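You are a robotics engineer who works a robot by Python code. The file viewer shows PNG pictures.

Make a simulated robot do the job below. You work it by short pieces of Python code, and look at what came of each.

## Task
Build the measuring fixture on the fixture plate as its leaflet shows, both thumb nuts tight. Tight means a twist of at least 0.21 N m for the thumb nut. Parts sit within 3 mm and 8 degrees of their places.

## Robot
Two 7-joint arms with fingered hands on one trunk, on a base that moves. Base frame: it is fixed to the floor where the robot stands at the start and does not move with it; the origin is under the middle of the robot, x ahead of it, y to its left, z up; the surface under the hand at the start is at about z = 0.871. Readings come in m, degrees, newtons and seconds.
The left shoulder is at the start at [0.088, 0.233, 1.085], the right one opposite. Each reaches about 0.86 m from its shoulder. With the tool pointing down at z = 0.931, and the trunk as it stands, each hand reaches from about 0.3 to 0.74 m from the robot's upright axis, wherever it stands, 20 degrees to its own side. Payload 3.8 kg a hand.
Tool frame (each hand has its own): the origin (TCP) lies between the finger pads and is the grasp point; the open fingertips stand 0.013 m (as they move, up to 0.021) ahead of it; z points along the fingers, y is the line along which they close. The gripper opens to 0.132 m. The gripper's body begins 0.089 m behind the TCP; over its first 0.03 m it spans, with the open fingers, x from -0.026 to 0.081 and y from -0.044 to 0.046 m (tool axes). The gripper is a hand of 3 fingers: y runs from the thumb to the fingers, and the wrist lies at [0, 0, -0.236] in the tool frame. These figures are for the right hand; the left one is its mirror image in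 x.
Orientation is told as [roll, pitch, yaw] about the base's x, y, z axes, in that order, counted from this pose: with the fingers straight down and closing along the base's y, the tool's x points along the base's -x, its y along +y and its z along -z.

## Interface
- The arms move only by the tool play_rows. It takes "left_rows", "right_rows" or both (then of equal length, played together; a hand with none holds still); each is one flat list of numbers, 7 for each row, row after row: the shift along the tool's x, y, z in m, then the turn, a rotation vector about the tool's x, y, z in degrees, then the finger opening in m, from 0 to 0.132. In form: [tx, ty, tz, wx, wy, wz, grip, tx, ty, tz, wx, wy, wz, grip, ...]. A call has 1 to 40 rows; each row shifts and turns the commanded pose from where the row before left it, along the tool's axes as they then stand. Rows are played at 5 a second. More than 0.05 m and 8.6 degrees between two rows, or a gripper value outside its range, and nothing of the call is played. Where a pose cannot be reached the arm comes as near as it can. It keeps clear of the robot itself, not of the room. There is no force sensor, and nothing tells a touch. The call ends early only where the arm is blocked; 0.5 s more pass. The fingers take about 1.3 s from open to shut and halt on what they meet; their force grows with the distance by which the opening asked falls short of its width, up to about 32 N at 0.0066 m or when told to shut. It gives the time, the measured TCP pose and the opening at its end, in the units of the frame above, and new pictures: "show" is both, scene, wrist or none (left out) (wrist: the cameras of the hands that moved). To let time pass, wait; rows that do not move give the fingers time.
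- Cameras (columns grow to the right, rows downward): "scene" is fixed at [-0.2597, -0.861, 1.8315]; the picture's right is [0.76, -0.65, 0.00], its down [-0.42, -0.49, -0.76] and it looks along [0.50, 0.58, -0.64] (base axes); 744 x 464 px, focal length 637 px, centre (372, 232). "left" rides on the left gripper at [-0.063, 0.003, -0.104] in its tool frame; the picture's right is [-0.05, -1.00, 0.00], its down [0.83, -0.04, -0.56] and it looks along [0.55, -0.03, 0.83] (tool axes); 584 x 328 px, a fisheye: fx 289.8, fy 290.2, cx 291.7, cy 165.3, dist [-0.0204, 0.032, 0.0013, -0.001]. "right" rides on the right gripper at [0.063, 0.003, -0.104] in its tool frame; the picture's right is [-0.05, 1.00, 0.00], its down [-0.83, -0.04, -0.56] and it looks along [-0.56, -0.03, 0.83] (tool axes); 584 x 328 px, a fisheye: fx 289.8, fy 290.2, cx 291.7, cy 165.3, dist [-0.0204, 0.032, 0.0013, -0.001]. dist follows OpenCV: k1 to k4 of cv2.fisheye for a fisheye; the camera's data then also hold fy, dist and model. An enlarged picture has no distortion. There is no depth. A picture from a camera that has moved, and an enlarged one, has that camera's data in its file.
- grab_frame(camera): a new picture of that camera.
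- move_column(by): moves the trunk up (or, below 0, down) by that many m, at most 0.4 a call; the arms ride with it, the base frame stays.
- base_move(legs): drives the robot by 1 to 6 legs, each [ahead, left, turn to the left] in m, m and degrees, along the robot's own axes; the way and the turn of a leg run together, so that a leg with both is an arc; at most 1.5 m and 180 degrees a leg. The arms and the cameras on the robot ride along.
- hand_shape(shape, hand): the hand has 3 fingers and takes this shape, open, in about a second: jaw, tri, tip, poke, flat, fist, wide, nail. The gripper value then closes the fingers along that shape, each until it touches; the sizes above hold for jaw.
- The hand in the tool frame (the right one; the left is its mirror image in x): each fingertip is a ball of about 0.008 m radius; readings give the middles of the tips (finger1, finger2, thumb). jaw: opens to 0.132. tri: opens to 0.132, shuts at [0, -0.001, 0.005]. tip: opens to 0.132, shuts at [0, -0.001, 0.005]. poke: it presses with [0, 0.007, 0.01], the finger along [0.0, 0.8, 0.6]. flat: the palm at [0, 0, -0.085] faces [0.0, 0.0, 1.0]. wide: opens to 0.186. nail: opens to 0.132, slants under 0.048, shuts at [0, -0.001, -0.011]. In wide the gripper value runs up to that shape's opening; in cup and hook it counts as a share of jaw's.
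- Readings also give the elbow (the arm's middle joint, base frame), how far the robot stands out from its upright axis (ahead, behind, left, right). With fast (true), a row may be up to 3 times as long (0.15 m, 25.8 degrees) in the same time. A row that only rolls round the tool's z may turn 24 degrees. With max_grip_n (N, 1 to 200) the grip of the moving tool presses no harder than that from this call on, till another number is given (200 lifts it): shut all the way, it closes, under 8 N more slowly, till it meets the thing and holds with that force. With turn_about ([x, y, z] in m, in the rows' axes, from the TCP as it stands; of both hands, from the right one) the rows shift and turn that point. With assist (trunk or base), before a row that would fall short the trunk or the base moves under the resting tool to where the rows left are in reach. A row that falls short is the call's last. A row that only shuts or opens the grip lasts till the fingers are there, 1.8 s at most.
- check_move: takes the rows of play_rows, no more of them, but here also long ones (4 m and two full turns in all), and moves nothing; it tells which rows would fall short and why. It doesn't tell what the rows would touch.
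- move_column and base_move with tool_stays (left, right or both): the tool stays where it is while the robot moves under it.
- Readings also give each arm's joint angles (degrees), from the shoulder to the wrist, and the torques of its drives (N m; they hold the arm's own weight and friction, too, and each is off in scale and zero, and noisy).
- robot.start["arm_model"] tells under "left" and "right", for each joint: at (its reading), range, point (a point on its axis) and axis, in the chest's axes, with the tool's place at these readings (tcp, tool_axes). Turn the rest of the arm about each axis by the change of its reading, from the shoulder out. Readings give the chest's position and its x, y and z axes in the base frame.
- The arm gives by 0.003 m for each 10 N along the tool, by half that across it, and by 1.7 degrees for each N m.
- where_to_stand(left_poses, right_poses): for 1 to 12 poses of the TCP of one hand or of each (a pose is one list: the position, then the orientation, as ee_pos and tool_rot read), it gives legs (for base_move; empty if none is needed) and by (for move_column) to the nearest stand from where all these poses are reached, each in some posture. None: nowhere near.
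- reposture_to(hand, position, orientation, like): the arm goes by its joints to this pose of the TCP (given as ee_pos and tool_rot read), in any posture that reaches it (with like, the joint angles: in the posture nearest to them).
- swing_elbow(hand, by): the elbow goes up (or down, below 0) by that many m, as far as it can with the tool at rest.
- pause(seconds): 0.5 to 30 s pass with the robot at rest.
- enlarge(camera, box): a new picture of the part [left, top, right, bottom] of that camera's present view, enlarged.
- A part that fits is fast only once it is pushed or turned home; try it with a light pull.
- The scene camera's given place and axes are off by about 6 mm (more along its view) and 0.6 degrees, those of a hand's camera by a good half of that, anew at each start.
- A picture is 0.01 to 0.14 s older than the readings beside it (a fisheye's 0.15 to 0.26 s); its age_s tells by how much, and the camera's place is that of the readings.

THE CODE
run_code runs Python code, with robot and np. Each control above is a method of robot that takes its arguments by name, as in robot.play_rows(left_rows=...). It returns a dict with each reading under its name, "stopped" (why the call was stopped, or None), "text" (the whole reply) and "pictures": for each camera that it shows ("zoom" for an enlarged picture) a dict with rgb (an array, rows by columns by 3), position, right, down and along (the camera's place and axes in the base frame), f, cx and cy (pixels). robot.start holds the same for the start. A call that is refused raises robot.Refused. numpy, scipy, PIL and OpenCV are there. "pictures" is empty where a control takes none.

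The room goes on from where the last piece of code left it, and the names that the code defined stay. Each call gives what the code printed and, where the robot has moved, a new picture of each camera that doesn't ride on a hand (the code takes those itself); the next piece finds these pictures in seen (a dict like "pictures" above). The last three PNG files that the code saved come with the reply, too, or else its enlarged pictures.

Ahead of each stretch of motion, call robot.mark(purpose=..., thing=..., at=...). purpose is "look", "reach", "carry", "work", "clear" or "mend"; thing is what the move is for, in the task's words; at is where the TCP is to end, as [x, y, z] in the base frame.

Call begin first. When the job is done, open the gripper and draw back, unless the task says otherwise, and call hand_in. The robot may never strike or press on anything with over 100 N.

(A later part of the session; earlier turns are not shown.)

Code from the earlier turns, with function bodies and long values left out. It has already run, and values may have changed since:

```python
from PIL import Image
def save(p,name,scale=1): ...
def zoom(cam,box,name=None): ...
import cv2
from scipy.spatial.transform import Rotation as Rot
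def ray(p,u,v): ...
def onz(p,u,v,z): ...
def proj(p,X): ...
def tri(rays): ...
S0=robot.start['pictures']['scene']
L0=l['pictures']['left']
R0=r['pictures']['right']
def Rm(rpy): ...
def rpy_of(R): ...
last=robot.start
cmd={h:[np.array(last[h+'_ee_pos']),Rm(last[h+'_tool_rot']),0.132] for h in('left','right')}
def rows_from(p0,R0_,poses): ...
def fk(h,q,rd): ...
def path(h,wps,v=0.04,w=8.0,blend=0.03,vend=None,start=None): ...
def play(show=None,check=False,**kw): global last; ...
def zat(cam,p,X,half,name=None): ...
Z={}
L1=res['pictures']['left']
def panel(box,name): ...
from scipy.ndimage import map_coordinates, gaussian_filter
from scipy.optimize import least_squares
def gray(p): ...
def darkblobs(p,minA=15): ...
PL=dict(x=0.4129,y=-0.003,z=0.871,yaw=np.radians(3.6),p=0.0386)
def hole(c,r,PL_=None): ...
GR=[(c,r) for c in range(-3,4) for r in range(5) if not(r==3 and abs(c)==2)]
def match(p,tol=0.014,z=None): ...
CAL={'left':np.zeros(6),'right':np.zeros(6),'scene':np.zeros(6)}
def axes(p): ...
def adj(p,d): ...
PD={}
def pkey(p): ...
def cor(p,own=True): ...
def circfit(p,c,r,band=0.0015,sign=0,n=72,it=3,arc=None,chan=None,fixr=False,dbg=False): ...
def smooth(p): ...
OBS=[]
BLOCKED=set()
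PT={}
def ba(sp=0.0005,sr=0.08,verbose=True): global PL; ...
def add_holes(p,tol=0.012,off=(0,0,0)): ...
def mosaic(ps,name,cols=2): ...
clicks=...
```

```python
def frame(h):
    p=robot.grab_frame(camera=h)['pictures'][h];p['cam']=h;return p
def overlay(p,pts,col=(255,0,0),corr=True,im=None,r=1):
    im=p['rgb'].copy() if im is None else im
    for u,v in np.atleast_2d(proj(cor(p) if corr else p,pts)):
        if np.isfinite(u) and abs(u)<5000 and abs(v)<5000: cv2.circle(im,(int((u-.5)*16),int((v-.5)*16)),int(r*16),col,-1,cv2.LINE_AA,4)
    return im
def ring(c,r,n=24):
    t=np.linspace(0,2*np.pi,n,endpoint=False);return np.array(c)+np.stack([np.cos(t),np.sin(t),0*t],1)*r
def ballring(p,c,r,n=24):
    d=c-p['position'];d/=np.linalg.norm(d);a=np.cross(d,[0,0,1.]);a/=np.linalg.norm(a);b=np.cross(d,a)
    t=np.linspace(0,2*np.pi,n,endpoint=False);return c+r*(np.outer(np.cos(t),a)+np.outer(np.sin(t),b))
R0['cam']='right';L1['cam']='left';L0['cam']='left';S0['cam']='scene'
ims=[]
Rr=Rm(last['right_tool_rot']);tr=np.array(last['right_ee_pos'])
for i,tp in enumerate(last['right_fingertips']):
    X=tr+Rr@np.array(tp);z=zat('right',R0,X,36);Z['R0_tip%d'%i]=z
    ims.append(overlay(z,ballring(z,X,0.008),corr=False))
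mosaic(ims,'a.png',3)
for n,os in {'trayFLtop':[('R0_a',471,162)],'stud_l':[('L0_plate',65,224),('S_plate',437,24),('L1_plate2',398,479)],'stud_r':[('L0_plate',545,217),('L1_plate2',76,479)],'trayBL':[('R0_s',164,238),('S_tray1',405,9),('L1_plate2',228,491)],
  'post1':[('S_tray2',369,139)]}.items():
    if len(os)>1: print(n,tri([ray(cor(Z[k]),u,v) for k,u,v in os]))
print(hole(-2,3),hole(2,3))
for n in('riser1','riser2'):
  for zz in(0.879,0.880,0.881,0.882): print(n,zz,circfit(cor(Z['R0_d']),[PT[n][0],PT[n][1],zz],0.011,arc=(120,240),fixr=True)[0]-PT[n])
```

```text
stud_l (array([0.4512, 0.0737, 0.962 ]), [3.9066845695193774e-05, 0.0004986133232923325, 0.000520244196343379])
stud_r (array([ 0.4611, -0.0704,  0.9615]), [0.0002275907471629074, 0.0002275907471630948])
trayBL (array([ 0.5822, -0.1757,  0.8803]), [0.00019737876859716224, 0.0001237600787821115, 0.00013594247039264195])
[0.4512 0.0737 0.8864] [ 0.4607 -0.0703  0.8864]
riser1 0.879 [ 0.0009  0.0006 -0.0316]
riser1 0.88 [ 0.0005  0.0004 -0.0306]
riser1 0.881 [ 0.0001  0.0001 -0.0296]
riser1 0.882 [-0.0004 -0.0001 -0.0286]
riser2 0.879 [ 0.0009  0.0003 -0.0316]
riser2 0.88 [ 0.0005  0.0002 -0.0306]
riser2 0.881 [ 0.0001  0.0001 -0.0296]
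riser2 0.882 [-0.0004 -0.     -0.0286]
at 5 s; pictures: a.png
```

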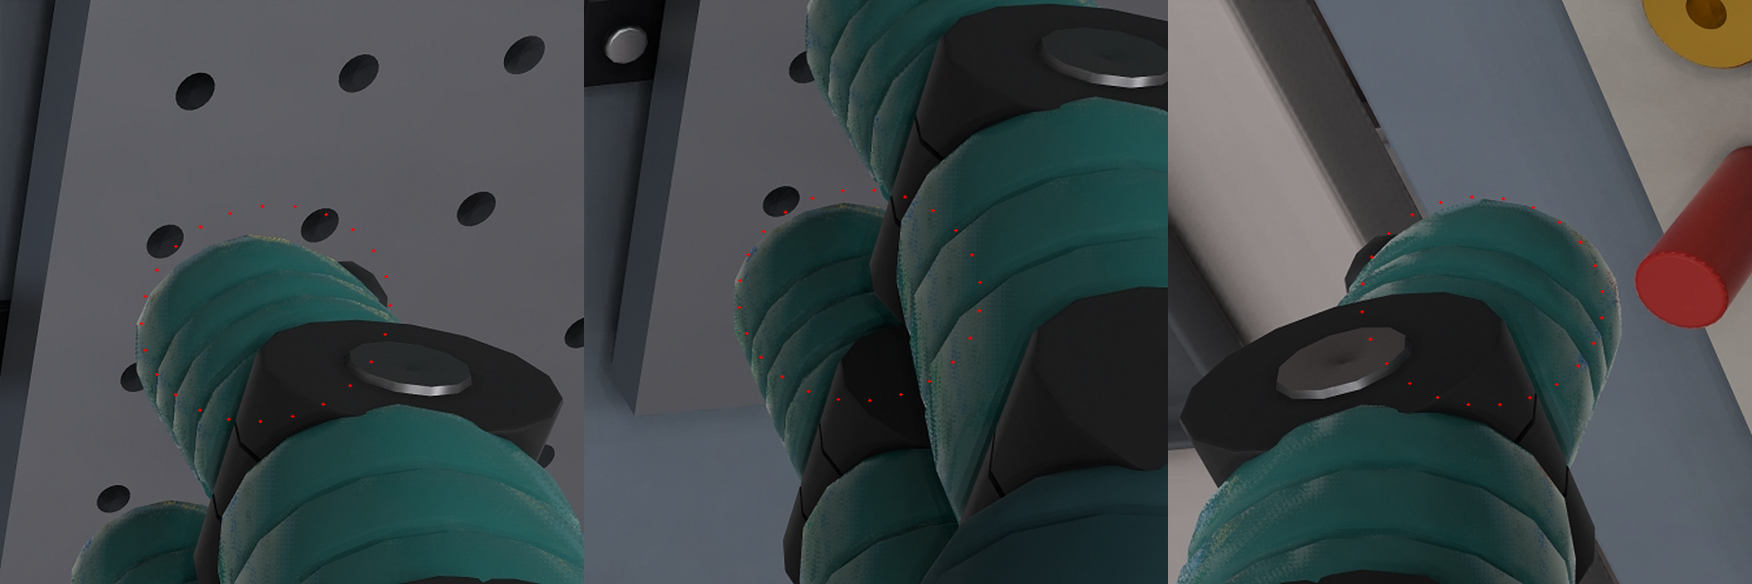

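```python
YP=np.degrees(PL['yaw'])
def Y(yaw,pitch=0,roll=0): return Rm([roll,pitch,yaw])
def L3(x): return [float(v) for v in x]
POSES=[]
def look(h,res=None):
    p=res['pictures'][h] if res and h in res['pictures'] else robot.grab_frame(camera=h)['pictures'][h]
    p['cam']=h
    t=np.array(last[h+'_ee_pos']);R=Rm(last[h+'_tool_rot']);tf,Rf,_=fk(h,last[h+'_joint angles'],last)
    POSES.append(dict(h=h,p={k:v for k,v in p.items() if k!='rgb'},cmd=(cmd[h][0].copy(),cmd[h][1].copy()),rd=(t,R),fk=(tf,Rf),q=last[h+'_joint angles']))
    return p
def posereport(i=-1):
    P=POSES[i];A=axes(P['p']);s=1 if P['h']=='right' else -1
    for k in('cmd','rd','fk'):
        t,R=P[k];print(' ',k,np.round(R.T@(P['p']['position']-t)*1e3,1),R.T@A[:,0],R.T@A[:,2])
g=np.array([PT['riser1'][0],PT['riser1'][1],0.905]);Rg=Y(YP+45)
hov=g+[0,0,0.035]
ps=path('right',[(hov+[0,0,0.04],Rg,0.05),(hov,Rg,0.044,0.03)])
print(len(ps),play(right=ps,check=True))
robot.mark(purpose='reach',thing='blue riser 1',at=L3(g))
res=play(right=ps)
R1=look('right');posereport();save(R1,'a.png',2)
print(last['right_fingertips'],last['right_elbow'],last['chest position'])
```

```text
9 every row is in reach
right fingertips at the last pose, as now bent (base frame): [[0.345, -0.177, 0.936], [0.361, -0.159, 0.936], [0.465, -0.266, 0.937]]
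right t 7.5 pos [0.4094, -0.2168, 0.941] err mm [0.3 0.6 1. ] rot [0.1, 0.0, 48.8] open 0.0421 q [-11.1, 141.1, 46.3, 117.5, -55.4, 68.9, 95.1]
  cmd [  61.5    3.1 -106. ] [-0.0515  0.9987  0.0013] [-0.5518 -0.0296  0.8334]
  rd [  62.1    3.1 -105. ] [-0.0518  0.9987  0.0031] [-0.5518 -0.0312  0.8334]
  fk [  63.2    3.7 -105.4] [-0.0509  0.9987  0.0007] [-0.5535 -0.0288  0.8324]
[[0.0121, 0.0275, 0.005], [-0.0112, 0.0268, 0.0048], [0.0, -0.0298, 0.004]] [0.2241, -0.4288, 1.2683] [0.0415, 0.0, 1.0727]
at 7 s; pictures: scene, a.png
```

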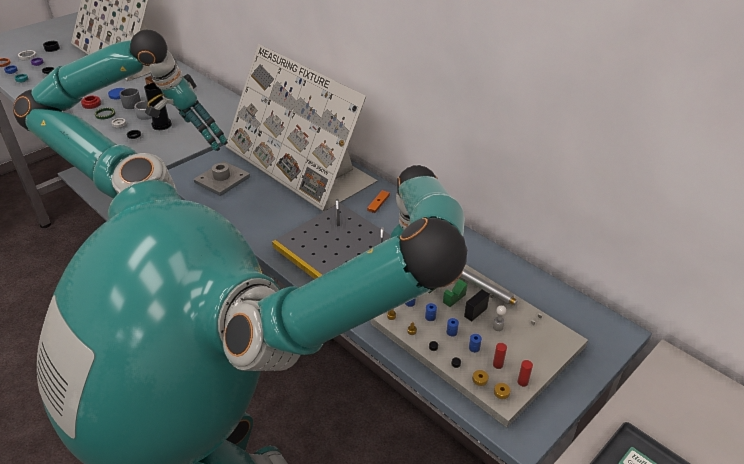

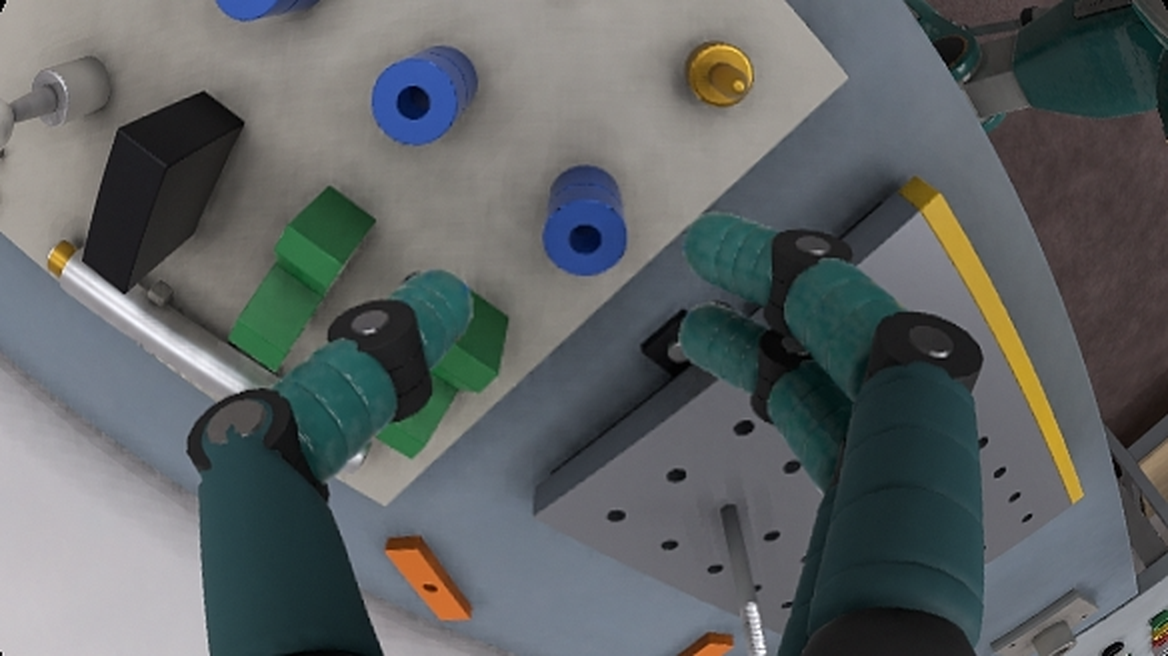

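```python
FE={'ris':(0.0042,0),'nut':(0.00435,0),'pad':(0.009,0)}
def add_feat(p,n,band=0.002):
    smooth(p);q=cor(p);f=circfit(q,PT[n],FE[n[:3]][0],band=band,it=4)
    if f is None or f[3]<0.8 or abs(f[1]-FE[n[:3]][0])>0.0005: print(n,'rejected',f);return None
    uv=proj(q,f[0]);OBS.append((p,n,uv[0],uv[1],0.6));print(n,'off mm',np.round((f[0]-PT[n])[:2]*1e3,2),'r',round(f[1]*1e3,2));return f
Z['R1_r1']=zat('right',R1,PT['riser1'],40);Z['R1_r2']=zat('right',R1,PT['riser2'],40)
Z['R1_pl']=zat('right',R1,hole(2,3),55);Z['R1_pl2']=zat('right',R1,hole(-1,0),40);Z['R1_pin']=zat('right',R1,[0.354,-0.221,0.895],30)
Z['R1_strap']=zat('right',R1,[0.60,-0.13,0.875],30)
add_feat(Z['R1_r1'],'riser1');add_feat(Z['R1_r2'],'riser2')
print(add_holes(Z['R1_pl']),add_holes(Z['R1_pl2']))
Z['S_plate2']=zoom('scene',[290,180,414,280]);Z['S_plate2']['cam']='scene';print(add_holes(Z['S_plate2']))
ba(sr=0.2,verbose=2)
for n in('riser1','riser2'):print(n,PT[n])
L2=frame('left');save(L2,'b.png',2)
mosaic([Z['R1_r1'],Z['R1_pl'],Z['R1_pin'],Z['R1_strap']],'a.png',2);save(Z['S_plate2'],'c.png')
```

```text
riser1 off mm [-0.21 -0.35] r 4.21
riser2 off mm [-0.15  0.76] r 4.22
(6, 4.16) (3, 4.15)
(18, 4.11)
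rms 0.3940176752239535 plate [ 0.42   -0.001   0.885   3.7042 36.1669] sd mm [0.6198 0.5249 2.4457 0.0767]
left [-2.51 -1.25 -0.48] [ 0.11 -0.19  0.31] sd [0.7 1.6 1.8]
right [-1.02 -2.29 -0.77] [-0.22  0.08 -0.09] sd [1.  1.5 2. ]
scene [ 3.6  -2.34 -4.13] [0.55 0.29 0.05] sd [2.9 2.2 3.1]
left [0.2001 0.3721 1.1476] [ 0.18  0.02 -0.  ] [ 0.02 -0.47  0.37]
left [0.5024 0.0069 1.0912] [-0.23 -0.04 -0.  ] [ 0.02  0.41 -0.27]
right [ 0.2418 -0.3125  1.2522] [-0.17 -0.12  0.86] [ 0.02  0.03 -0.09]
right [ 0.3663 -0.2616  1.046 ] [ 0.15  0.07 -0.87] [-0.09 -0.    0.06]
riser1 [ 0.4089 -0.2182  0.9091]
riser2 [ 0.4125 -0.2743  0.9092]
at 7 s; pictures: b.png, a.png, c.png
```

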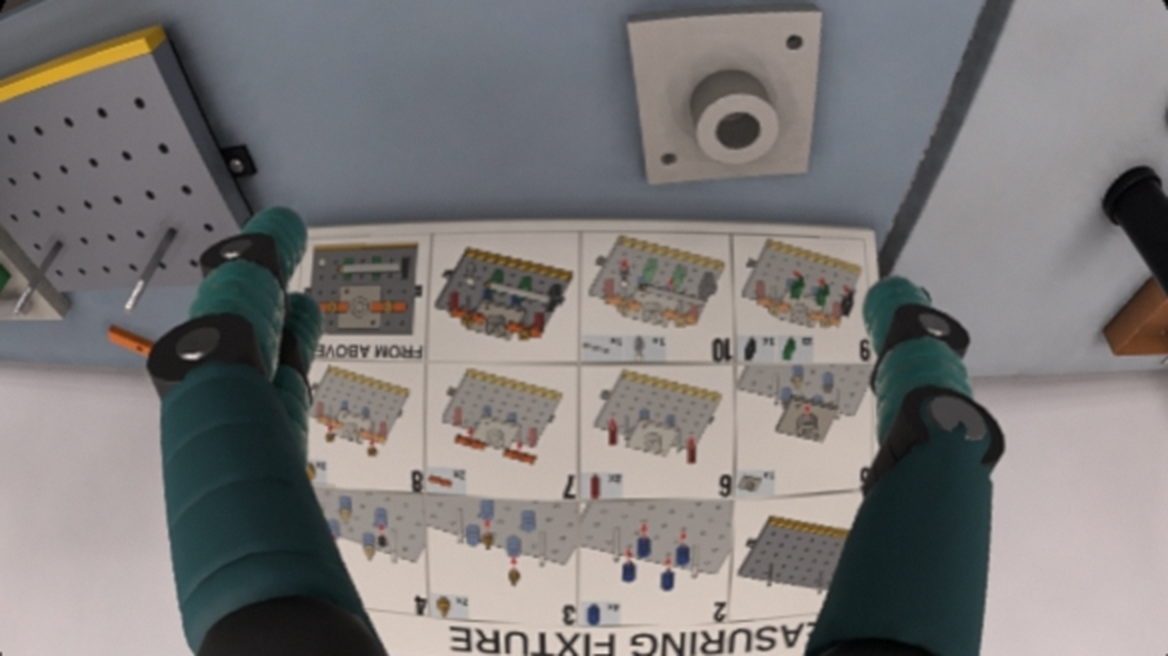

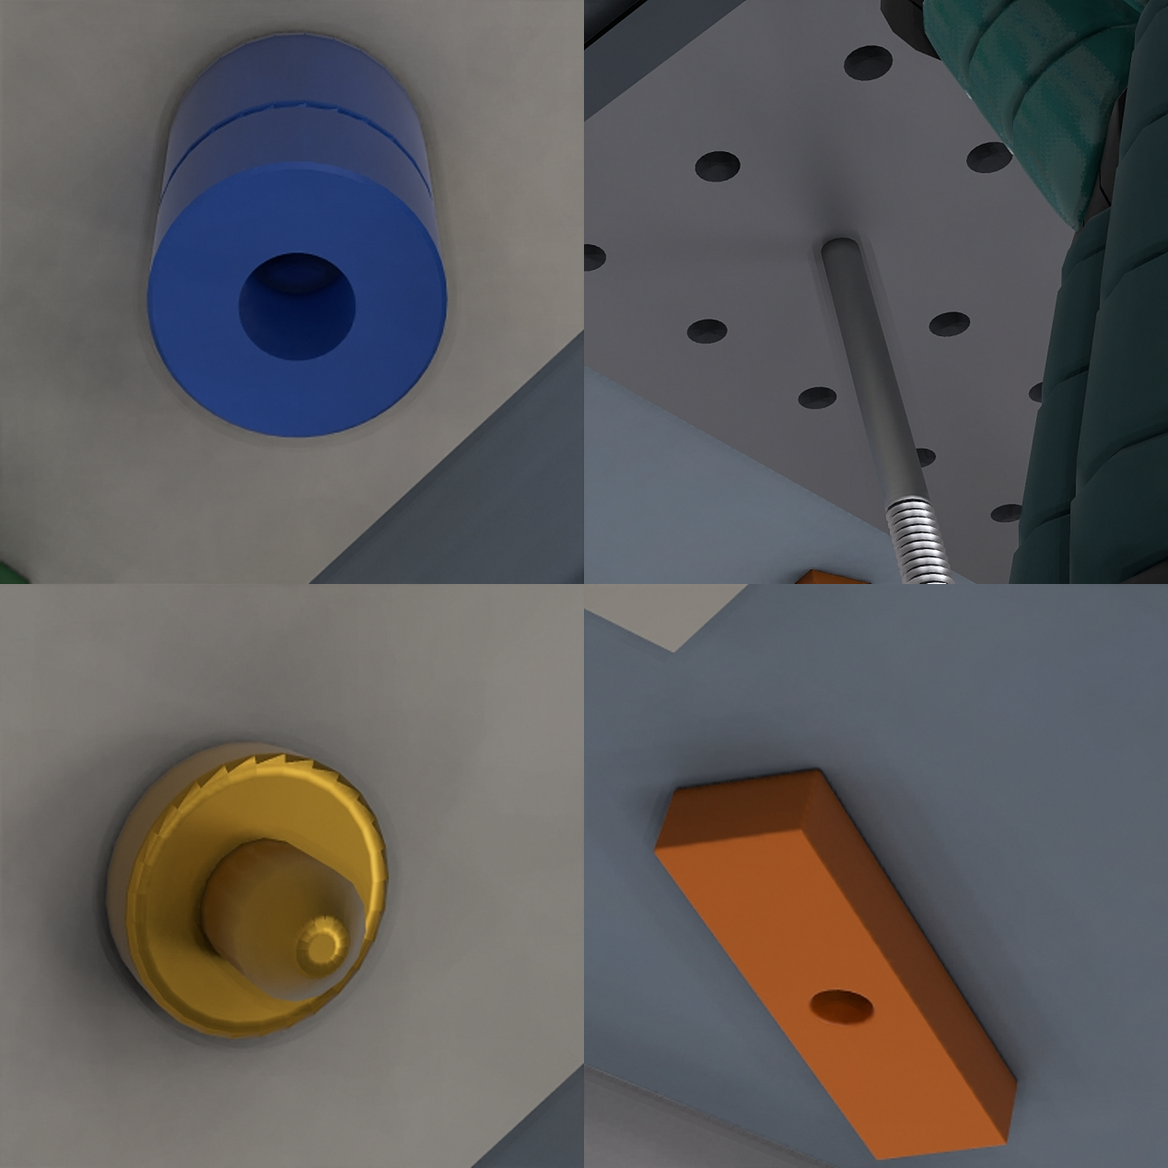

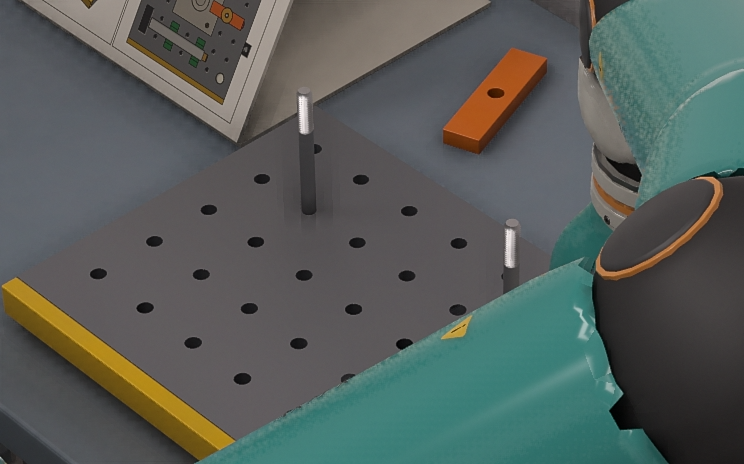

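```python
a=robot.grab_frame(camera='right');print(a.get('time_s'),a['pictures']['right']['age_s'],a['pictures']['right']['position'],np.abs(a['pictures']['right']['rgb'].astype(int)-R1['rgb']).mean())
last=robot.pause(seconds=0.5)
R1b=look('right');posereport();print(last['time_s'],last['right_ee_pos'],last['right_tool_rot'],last['right_opening'],R1b['position'],R1['position'],np.abs(R1b['rgb'].astype(int)-R1['rgb']).mean())
L2=look('left');posereport()
OBS[:]=[o for o in OBS if pkey(o[0]) not in(pkey(L1),pkey(R1))];PD.clear()
Z['R1_r1']=zat('right',R1b,PT['riser1'],40);Z['R1_r2']=zat('right',R1b,PT['riser2'],40)
Z['R1_pl']=zat('right',R1b,hole(2,3),55);Z['R1_pl2']=zat('right',R1b,hole(-1,0),40)
add_feat(Z['R1_r1'],'riser1');add_feat(Z['R1_r2'],'riser2')
print(add_holes(Z['R1_pl']),add_holes(Z['R1_pl2']))
Z['L2_plate']=zat('left',L2,hole(-2,1),40);Z['L2_plate2']=zat('left',L2,hole(0,3),40);Z['L2_wp']=zat('left',L2,[0.333,0.438,0.88],56)
print(add_holes(Z['L2_plate']),add_holes(Z['L2_plate2']))
ba(sr=0.1,verbose=2)
for n in('riser1','riser2'):print(n,PT[n])
```

```text
None 0.246 [ 0.3663 -0.2616  1.046 ] 9.169680643724245
  cmd [  61.7    3.1 -106.1] [-0.0524  0.9986  0.0012] [-0.5529 -0.03    0.8327]
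  rd [  62.2    3.3 -105. ] [-0.0527  0.9986  0.003 ] [-0.5529 -0.0317  0.8326]
  fk [  63.2    3.4 -105.3] [-0.0535  0.9986 -0.    ] [-0.5543 -0.0298  0.8318]
8.0 [0.4094, -0.2169, 0.9411] [0.1, 0.0, 48.8] 0.0431 [ 0.3661 -0.2617  1.0461] [ 0.3663 -0.2616  1.046 ] 5.55900399543379
  cmd [ -62.4    2.9 -105.3] [-0.0527 -0.9986  0.001 ] [ 0.5556 -0.0285  0.831 ]
  rd [ -63.7    2.7 -103.7] [-0.0543 -0.9985 -0.0012] [ 0.557  -0.0313  0.8299]
  fk [ -63.1    2.6 -105.1] [-0.0519 -0.9987 -0.0011] [ 0.5554 -0.0297  0.831 ]
riser1 off mm [1.09 0.56] r 4.33
riser2 off mm [1.   0.22] r 4.34
(5, 4.3) (4, 4.28)
(13, 4.19) (18, 4.18)
rms 0.298289333714493 plate [ 0.4198 -0.0008  0.8863  3.6199 36.0581] sd mm [0.5632 0.4877 2.425  0.0736]
left [-2.68 -0.57 -0.72] [0.15 0.11 0.09] sd [0.6 1.6 1.8]
right [ 0.21 -2.3  -0.38] [-0.15  0.09 -0.1 ] sd [1.  1.5 2. ]
scene [ 1.55 -3.26 -0.55] [0.55 0.35 0.1 ] sd [2.7 2.1 3. ]
left [0.2003 0.3721 1.1476] [ 0.11 -0.05  0.07] [ 0.03 -0.05 -0.01]
left [0.5024 0.0069 1.0912] [-0.16  0.04 -0.08] [-0.02  0.06  0.02]
right [ 0.2418 -0.3125  1.2522] [-0.11  0.01  0.47] [-0.01  0.   -0.  ]
right [ 0.3661 -0.2617  1.0461] [ 0.12 -0.05 -0.48] [ 0.    0.01 -0.01]
riser1 [ 0.4084 -0.2173  0.9104]
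riser2 [ 0.412  -0.2732  0.9104]
at 8 s; pictures: scene, 081_zoom.png, 082_zoom.png, 083_zoom.png
```

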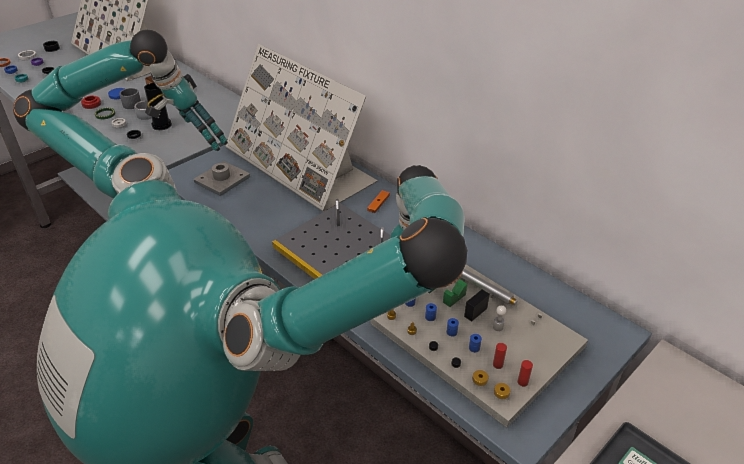

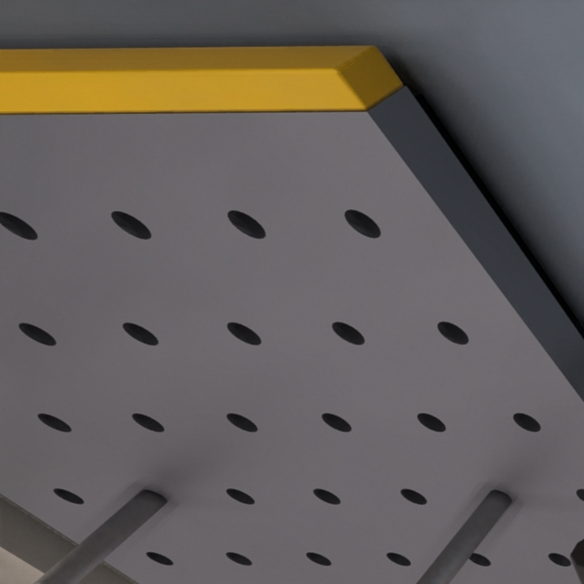

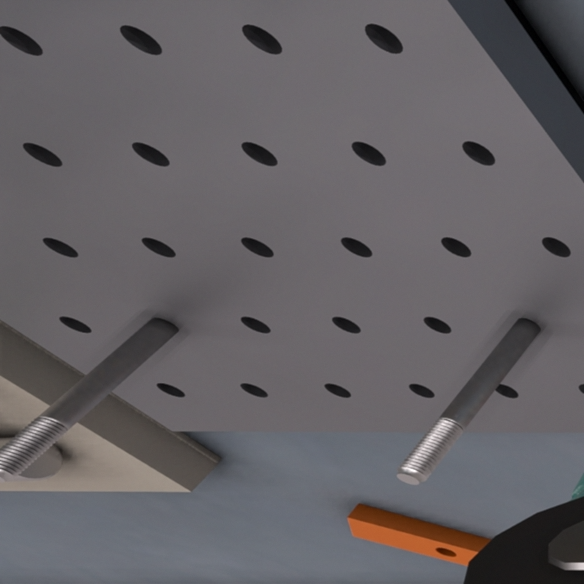

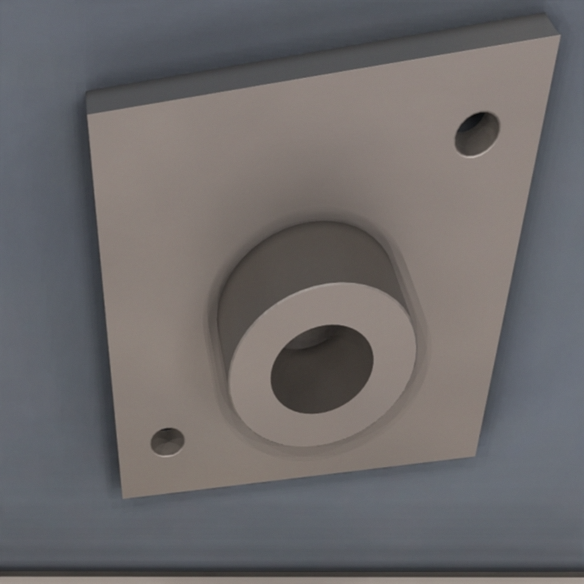

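```python
def hold(h,n=2,g=None,after=None):
    p,R,g0=after if after is not None else cmd[h]
    return [(p,R,g0 if g is None else g)]*n
def settle(ps,n=2): return ps+[ps[-1]]*n
def grip(ps,g): return ps+[(ps[-1][0],ps[-1][1],g)]
g=np.array([0.4089,-0.2191,0.904])
ps=path('right',[(g,None,0.04,0.015)])
res=play(right=settle(grip(ps,0.0)),max_grip_n=25)
R2=look('right');posereport();print(last['right_fingertips'],last['right_joint torques'])
Z['R2']=zat('right',R2,PT['riser1'],60,'b.png');save(R2,'a.png',2)
q=cor(Z['R2']);print(circfit(q,PT['riser1'],0.0042,band=0.002),circfit(q,PT['riser1'],0.011,band=0.002))
```

```text
right t 10.9 pos [0.4082, -0.2183, 0.9059] err mm [-0.7  0.8  1.9] rot [0.1, 0.0, 48.7] open 0.0126 q [-18.1, 140.7, 48.3, 119.6, -61.0, 65.0, 98.1]
  cmd [  62.7    3.8 -107. ] [-0.0526  0.9986 -0.0002] [-0.5532 -0.0289  0.8325]
  rd [  62.9    2.8 -105.1] [-0.0512  0.9987  0.0015] [-0.5532 -0.0296  0.8325]
  fk [  64.7    3.3 -106.6] [-0.0514  0.9987  0.0001] [-0.5542 -0.0287  0.8319]
[[0.0114, 0.0129, 0.0044], [-0.012, 0.0154, 0.0049], [0.0004, -0.0135, 0.0027]] [9.21, 1.22, 4.37, -2.06, -0.12, -0.01, 0.07]
(array([ 0.4072, -0.2145,  0.9104]), np.float64(0.0043176506444334095), 0.06601244079424556, 1.0) (array([ 0.4073, -0.2149,  0.9104]), np.float64(0.010952559217798773), 0.0880163586521, 0.7222222222222222)
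at 11 s; pictures: scene, b.png, a.png
```

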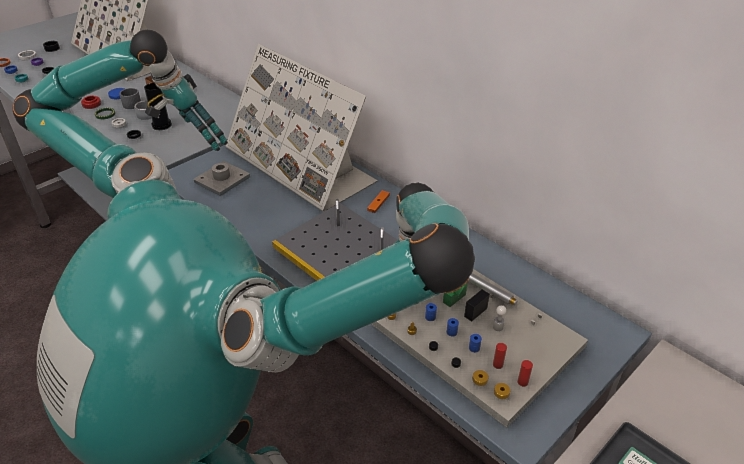

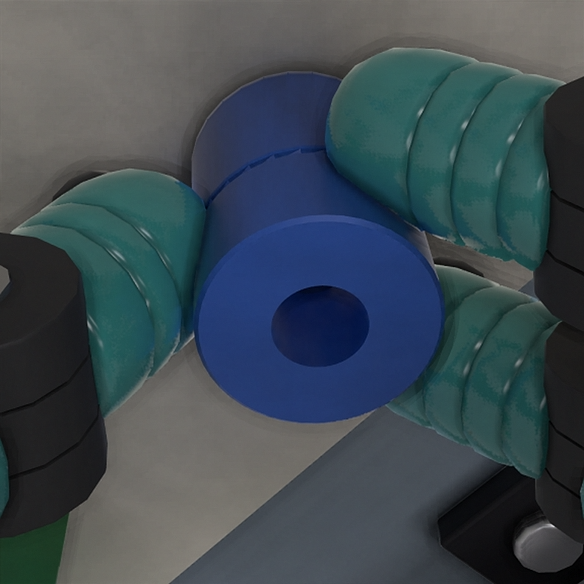

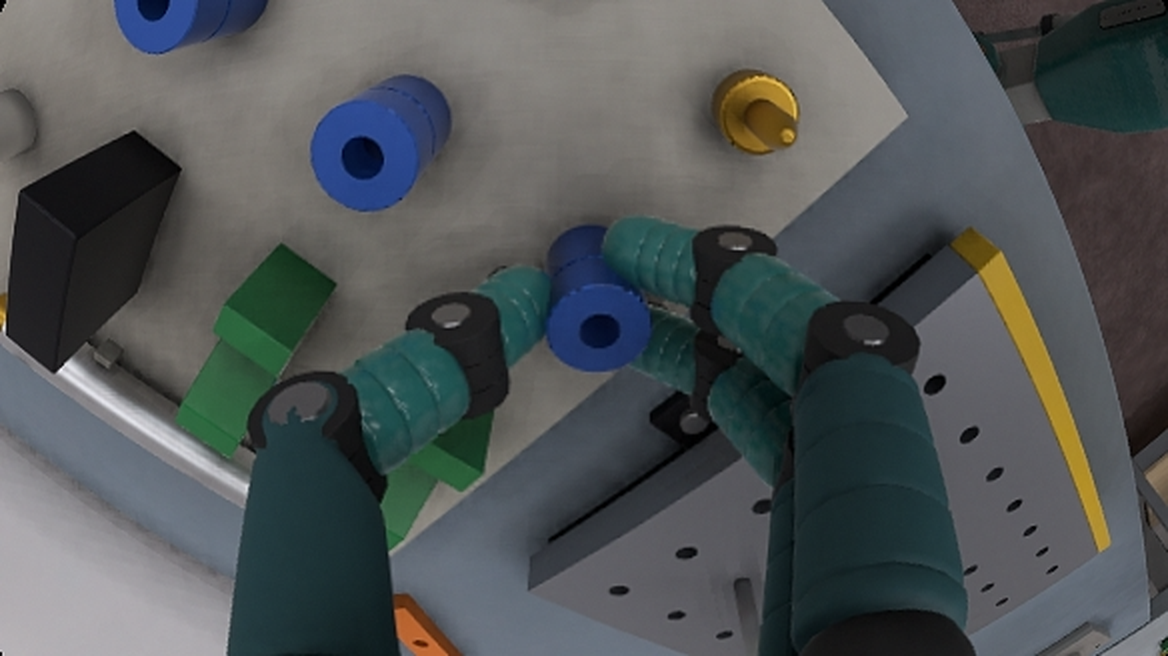

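```python
def tealmask(p):
    im=smooth(p)['sm'];R_,G_,B_=im[...,0],im[...,1],im[...,2]
    m=((G_>1.35*R_+3)&(B_>0.8*G_)&(B_<1.15*G_)).astype(np.uint8)
    m=cv2.morphologyEx(m,cv2.MORPH_OPEN,np.ones((3,3),np.uint8));m=cv2.morphologyEx(m,cv2.MORPH_CLOSE,np.ones((9,9),np.uint8))
    return cv2.dilate(m,np.ones((7,7),np.uint8))>0
def edgefit(ps,model,x0,prior=None,bands=(14,8,5,3),show=None,mask=True,xs=None):
    """model(x,cam_pos,sel)->(points,tangents,sel). ps: pictures (uncorrected)"""
    ps=ps if isinstance(ps,list) else [ps];qs=[cor(smooth(p)) for p in ps];x=np.array(x0,float)
    ms=[tealmask(p) if mask else np.zeros(p['rgb'].shape[:2],bool) for p in ps]
    for b in bands:
        D=[]
        for q,m in zip(qs,ms):
            X,T,sel=model(x,q['position'],None);uv=proj(q,X);t=proj(q,X+T*1e-4)-uv;t/=np.linalg.norm(t,axis=1,keepdims=True);nn=np.stack([-t[:,1],t[:,0]],1)
            s=np.arange(-b-2,b+2.01,0.5);P=uv[:,None]+nn[:,None]*s[None,:,None]-0.5;H,W=m.shape
            ok=((P[...,0]>1)&(P[...,0]<W-2)&(P[...,1]>1)&(P[...,1]<H-2)).all(1)
            I=np.stack([map_coordinates(q['sm'][...,k],[P[...,1],P[...,0]],order=1,mode='nearest') for k in range(3)],-1)
            gm=gaussian_filter(np.linalg.norm(np.gradient(I,axis=1),axis=2)/(I.mean(2)+25)*100,(0,1.0))
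            gw=gm*np.exp(-0.5*(s/(1.2*b))**2);j=gw[:,3:-3].argmax(1)+3;i=np.arange(len(j))
            w=np.maximum(gm-0.6*gm[i,j][:,None],0)*(np.abs(np.arange(len(s))[None]-j[:,None])<=3)
            e=(w*s).sum(1)/np.maximum(w.sum(1),1e-9);tg=uv+nn*e[:,None]
            for a in(tg,uv): ok&=~m[np.clip(a[:,1].astype(int),0,H-1),np.clip(a[:,0].astype(int),0,W-1)]
            ok&=gm[i,j]>0.9
            D.append((q,sel,ok,tg,nn))
        def f(y):
            r=[]
            for q,sel,ok,tg,nn in D:
                e=((proj(q,model(y,q['position'],sel)[0])-tg)*nn).sum(1)[ok]/0.8;r.append(e/(1+e**2/2)**0.4)
            if prior is not None: r.append(prior(y))
            return np.concatenate(r)
        s_=least_squares(f,x,x_scale=1e-3 if xs is None else xs,diff_step=None);x=s_.x
    ims=[];es=[]
    for q,sel,ok,tg,nn in D:
        uv=proj(q,model(x,q['position'],sel)[0]);es.append(np.abs(((uv-tg)*nn).sum(1)[ok]));im=q['rgb'].copy()
        for (u,v),o in zip(uv,ok):
            if abs(u)<3000 and abs(v)<3000: cv2.circle(im,(int((u-.5)*16),int((v-.5)*16)),14,(255,255,0) if o else (255,0,0),-1,cv2.LINE_AA,4)
        ims.append(im)
    es=np.concatenate(es);sd=np.sqrt(np.diag(np.linalg.pinv(s_.jac.T@s_.jac)))
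    return x,dict(med=round(float(np.median(es)),2),inl=round(float((es<1.5).mean()),2),n=len(es),sd=sd,ims=ims)
def axis_of(x): 
    R=Rot.from_rotvec([x[3],x[4],0]).as_matrix();return R
def lathe(circles,sides=()):
    """circles: (h,r,'all'|'near'|'far'); sides: (h0,h1,r). x=(pos of h=0, rx, ry)"""
    def model(x,cp,sel):
        R=axis_of(x);c=R.T@(cp-x[:3]);a0=np.arctan2(c[1],c[0]);d=np.hypot(c[0],c[1]);X=[];T=[]
        if sel is None: sel=(a0,d)
        a0,d=sel
        for h,r,k in circles:
            al=np.arccos(min(r/d,0.95));n=int(np.clip(r*5000,24,64))
            t={'all':np.linspace(0,2*np.pi,n,endpoint=False),'near':np.linspace(-al,al,n//2)*0.95,'far':np.linspace(al+.1,2*np.pi-al-.1,n//2)}[k]+a0
            X.append(np.stack([r*np.cos(t),r*np.sin(t),h+0*t],1));T.append(np.stack([-np.sin(t),np.cos(t),0*t],1))
        for h0,h1,r in sides:
            al=np.arccos(min(r/d,0.95));hh=np.linspace(h0,h1,14)[1:-1]
            for t in(a0-al,a0+al):
                X.append(np.stack([r*np.cos(t)+0*hh,r*np.sin(t)+0*hh,hh],1));T.append(np.tile([0,0,1.],(len(hh),1)))
        return np.vstack(X)@R.T+x[:3],np.vstack(T)@R.T,sel
    return model
# check the riser's sizes on a free-standing one first
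def riser_free(x,cp,sel): return lathe([(0,0.0042,'all'),(-0.0004,x[5],'far'),(x[6],x[5],'near'),(x[7],x[5],'near')],[(x[7],-0.001,x[5])])(x,cp,sel)
x,i1=edgefit([Z['R1_r1']],riser_free,list(PT['riser1'])+[0,0,0.011,-0.015,-0.030],prior=lambda y:np.array([y[3]/1e-4,y[4]/1e-4,(y[2]-PT['riser1'][2])/1e-5]));print(x*1e3,i1['med'],i1['inl'])
RIS=lathe([(0,0.0042,'all'),(-0.0004,x[5],'far'),(x[6],x[5],'near'),(x[7],x[5],'near')],[(x[7],-0.001,x[5])])
x2,i2=edgefit(Z['R2'],RIS,[0.4072,-0.2145,0.9104,-0.06,-0.03],bands=(20,12,8,5,3));print(x2[:3],np.degrees(x2[3:]),i2['med'],i2['inl'],i2['sd']*1e3,'axis in tool',Rg.T@axis_of(x2)[:,2],'base',x2[:3]-0.03*axis_of(x2)[:,2])
mosaic(i1['ims']+i2['ims'],'a.png')
```

```text
[ 408.4087 -217.293   910.3757    0.0062    0.0023   10.9851  -11.6802  -28.7979] 0.29 0.94
[ 0.4066 -0.2152  0.9118] [-3.2276 -1.8038] 0.43 0.94 [0.0651 0.068  0.1206 1.8617 1.9799] axis in tool [-0.0216  0.0608 -0.9979] base [ 0.4075 -0.2169  0.8819]
at 11 s; pictures: a.png
```

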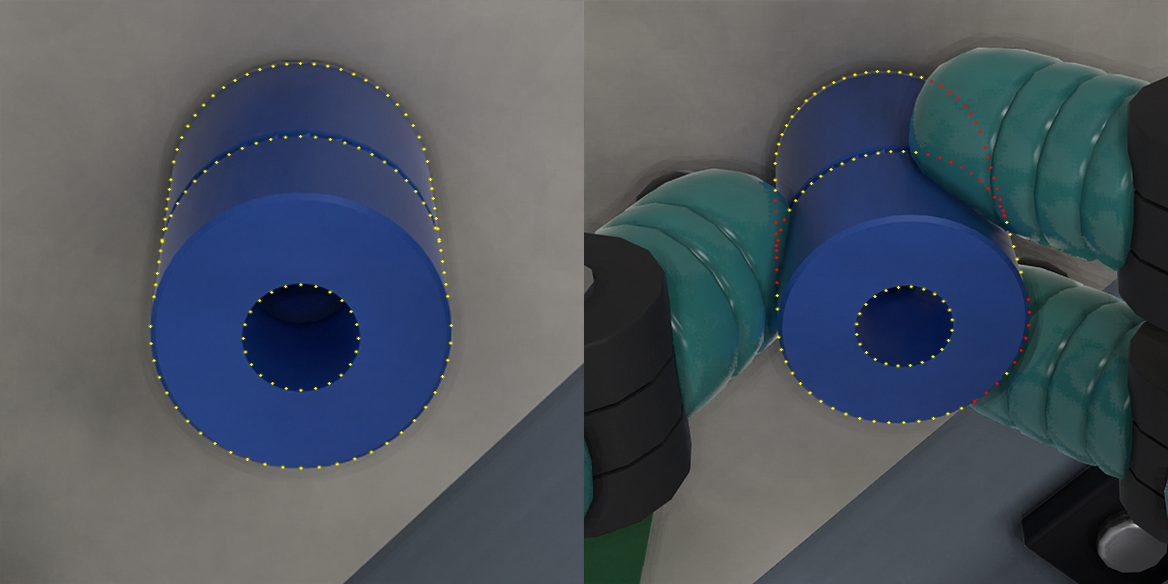

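```python
robot.mark(purpose='carry',thing='blue riser 1',at=L3(hole(-1,4)+[0,0,0.024]))
ps=path('right',[(cmd['right'][0]+[-0.0004,0.0007,0.014],None,None,0.006),(cmd['right'][0]+[0,0.004,0.04],None,None,0.015)],blend=0)
res=play(right=settle(ps))
R3=look('right');posereport();print(last['right_fingertips'],last['right_joint torques'])
def carry_x(x,pa,pb):
    """move a lathe pose with the camera from picture pa to pb"""
    qa,qb=cor(pa),cor(pb);M=axes(qb)@axes(qa).T;a=M@axis_of(x)[:,2];rv=np.cross([0,0,1.],a);rv*=np.arcsin(np.linalg.norm(rv))/max(np.linalg.norm(rv),1e-9)
    return np.concatenate([M@(x[:3]-qa['position'])+qb['position'],rv[:2],x[5:]])
x3=carry_x(x2,R2,R3)
Z['R3']=zat('right',R3,x3[:3]-[0,0,0.01],60)
x3b,i3=edgefit(Z['R3'],RIS,x3,bands=(20,12,8,5,3));print(x3,x3b[:3],np.degrees(x3b[3:]),i3['med'],i3['inl'],'axis in tool',Rg.T@axis_of(x3b)[:,2])
Z['R3h']=zat('right',R3,[0.4084,-0.2173,0.881],30)
mosaic(i3['ims']+[Z['R3h']],'a.png')
```

```text
right t 12.6 pos [0.4074, -0.2161, 0.9467] err mm [-1.5 -1.   2.7] rot [0.1, 0.0, 48.7] open 0.0124 q [-13.4, 139.8, 49.9, 117.7, -56.6, 70.8, 96.5]
  cmd [  63.1    5.2 -106.5] [-0.0524  0.9986 -0.0008] [-0.5533 -0.0284  0.8325]
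  rd [  61.3    4.9 -103.8] [-0.051   0.9987  0.0009] [-0.5533 -0.029   0.8325]
  fk [  63.4    5.1 -106.5] [-0.0519  0.9987 -0.001 ] [-0.5541 -0.0281  0.832 ]
[[0.012, 0.0123, 0.0044], [-0.012, 0.0154, 0.0049], [0.0004, -0.0135, 0.0027]] [8.75, 2.0, 4.3, -2.97, -0.21, -0.1, 0.01]
[ 0.4052 -0.2105  0.9513 -0.0559 -0.0311] [ 0.4051 -0.2102  0.9507] [-2.961  -3.7652] 0.39 1.0 axis in tool [ 0.0044  0.0834 -0.9965]
at 13 s; pictures: scene, a.png
```

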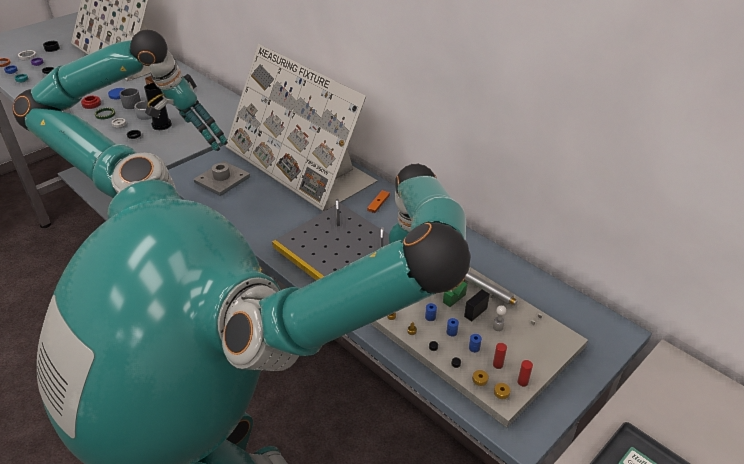

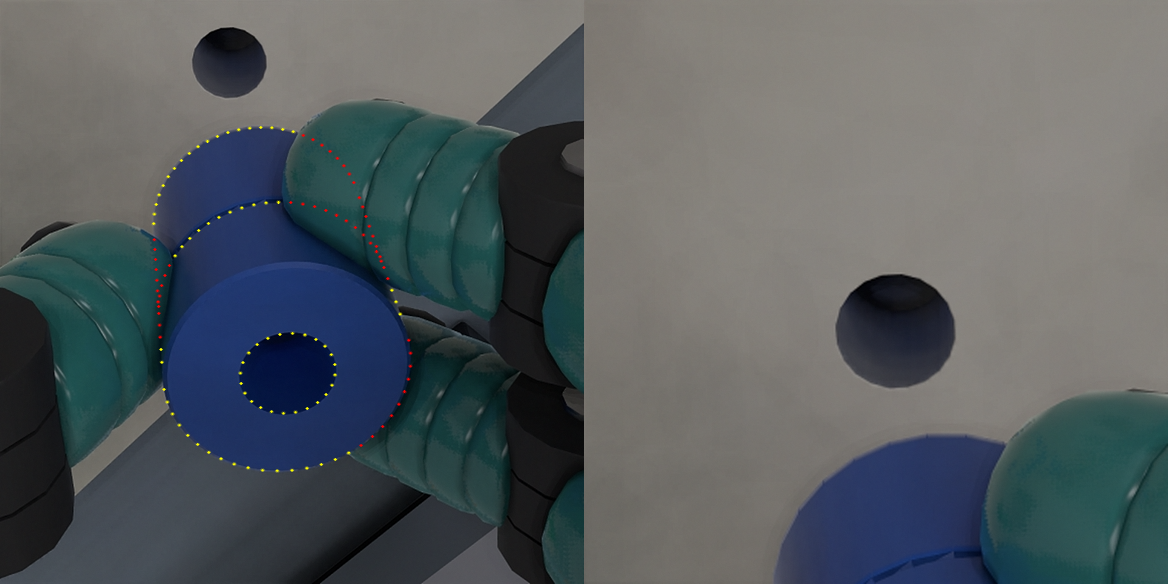

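```python
Pn=np.array([0.063,0.003,-0.104]);An=np.array([[-0.0524,0.9986,0.0],[0,0,0],[-0.5535,-0.029,0.8323]]);An[1]=np.cross(An[2],An[0])
tcam=dict(R0);tcam.update(position=Pn+[0,0.002,-0.001],right=An[0],down=An[1],along=An[2])
def onx(u,v,x):
    o,d=ray(tcam,u/2,v/2);return o+d*(x-o[0])/d[0]
for name,pts in {'0.132':[(925,257,.021),(973,353,.023),(238,327,.009),(220,424,.011)],'0.043':[(812,244,.021),(930,340,.023),(371,321,.009),(236,415,.011)],'0.0126':[(733,242,.021),(865,330,.023),(450,316,.009),(298,400,.011)]}.items():
    print(name,[np.round(onx(*p)*1e3) for p in pts])
Z['R3_r2']=zat('right',R3,PT['riser2'],40);Z['R3_pl']=zat('right',R3,hole(2,3),55);Z['R3_pl2']=zat('right',R3,hole(-1,0),40)
add_feat(Z['R3_r2'],'riser2');print(add_holes(Z['R3_pl']),add_holes(Z['R3_pl2']))
ba(sp=0.0007,sr=0.08,verbose=2)
for zz in(0.880,0.881):print(circfit(cor(Z['R3h']),[0.4084,-0.2173,zz],0.0043))
def truecam(i):
    P=POSES[i];q=cor(P['p']);A=axes(q)
    for k in('cmd','rd','fk'):
        t,R=P[k];print(' ',k,np.round(R.T@(q['position']-t)*1e3,1),R.T@A[:,0],R.T@A[:,2])
truecam(1);truecam(-1)
```

```text
0.132 [array([ 21.,  64., -23.]), array([ 23.,  53., -54.]), array([  9., -70., -17.]), array([ 11., -55., -49.])]
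0.043 [array([ 21.,  43., -18.]), array([ 23.,  48., -51.]), array([  9., -38., -17.]), array([ 11., -53., -46.])]
0.0126 [array([ 21.,  28., -16.]), array([ 23.,  39., -48.]), array([  9., -22., -17.]), array([ 11., -42., -43.])]
riser2 off mm [-0.29  1.69] r 4.3
(3, 4.26) (6, 4.27)
rms 0.304173533703501 plate [ 0.4195 -0.0007  0.8869  3.5862 36.0436] sd mm [0.6409 0.5786 2.4481 0.0838]
left [-2.65 -0.06 -1.02] [0.15 0.09 0.12] sd [0.7 1.7 1.8]
right [ 0.18 -2.49 -1.02] [-0.14  0.04 -0.09] sd [1.1 1.5 2. ]
scene [ 0.67 -3.53 -0.49] [0.56 0.37 0.13] sd [2.8 2.2 3.4]
left [0.2003 0.3721 1.1476] [ 0.12 -0.13  0.01] [ 0.03 -0.06 -0.01]
left [0.5024 0.0069 1.0912] [-0.23  0.13 -0.05] [-0.02  0.06  0.02]
right [ 0.2418 -0.3125  1.2522] [0.14 0.15 0.54] [-0.02  0.03  0.02]
right [ 0.3634 -0.2591  1.0505] [-0.76 -0.57 -0.13] [ 0.02 -0.05 -0.03]
right [ 0.3661 -0.2617  1.0461] [ 0.64  0.32 -0.45] [-0.01  0.02  0.01]
(array([ 0.4082, -0.2169,  0.88  ]), np.float64(0.004829351832273444), 0.016447880224565274, 1.0)
(array([ 0.4079, -0.2171,  0.881 ]), np.float64(0.004800900601731296), 0.01638028278194096, 1.0)
  cmd [  64.3    4.1 -106.1] [-0.0505  0.9987  0.0011] [-0.5552 -0.029   0.8312]
  rd [  64.8    4.2 -105. ] [-0.0508  0.9987  0.0028] [-0.5552 -0.0306  0.8312]
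  fk [  65.8    4.4 -105.3] [-0.0517  0.9987 -0.0002] [-0.5565 -0.0287  0.8304]
  cmd [  66.3    4.8 -105.8] [-0.0508  0.9987  0.0005] [-0.5551 -0.0286  0.8313]
  rd [  64.6    4.4 -103. ] [-0.0494  0.9988  0.0023] [-0.5551 -0.0293  0.8313]
  fk [  66.6    4.7 -105.8] [-0.0502  0.9987  0.0003] [-0.5559 -0.0283  0.8308]
at 13 s; pictures: 094_zoom.png, 095_zoom.png, 096_zoom.png
```

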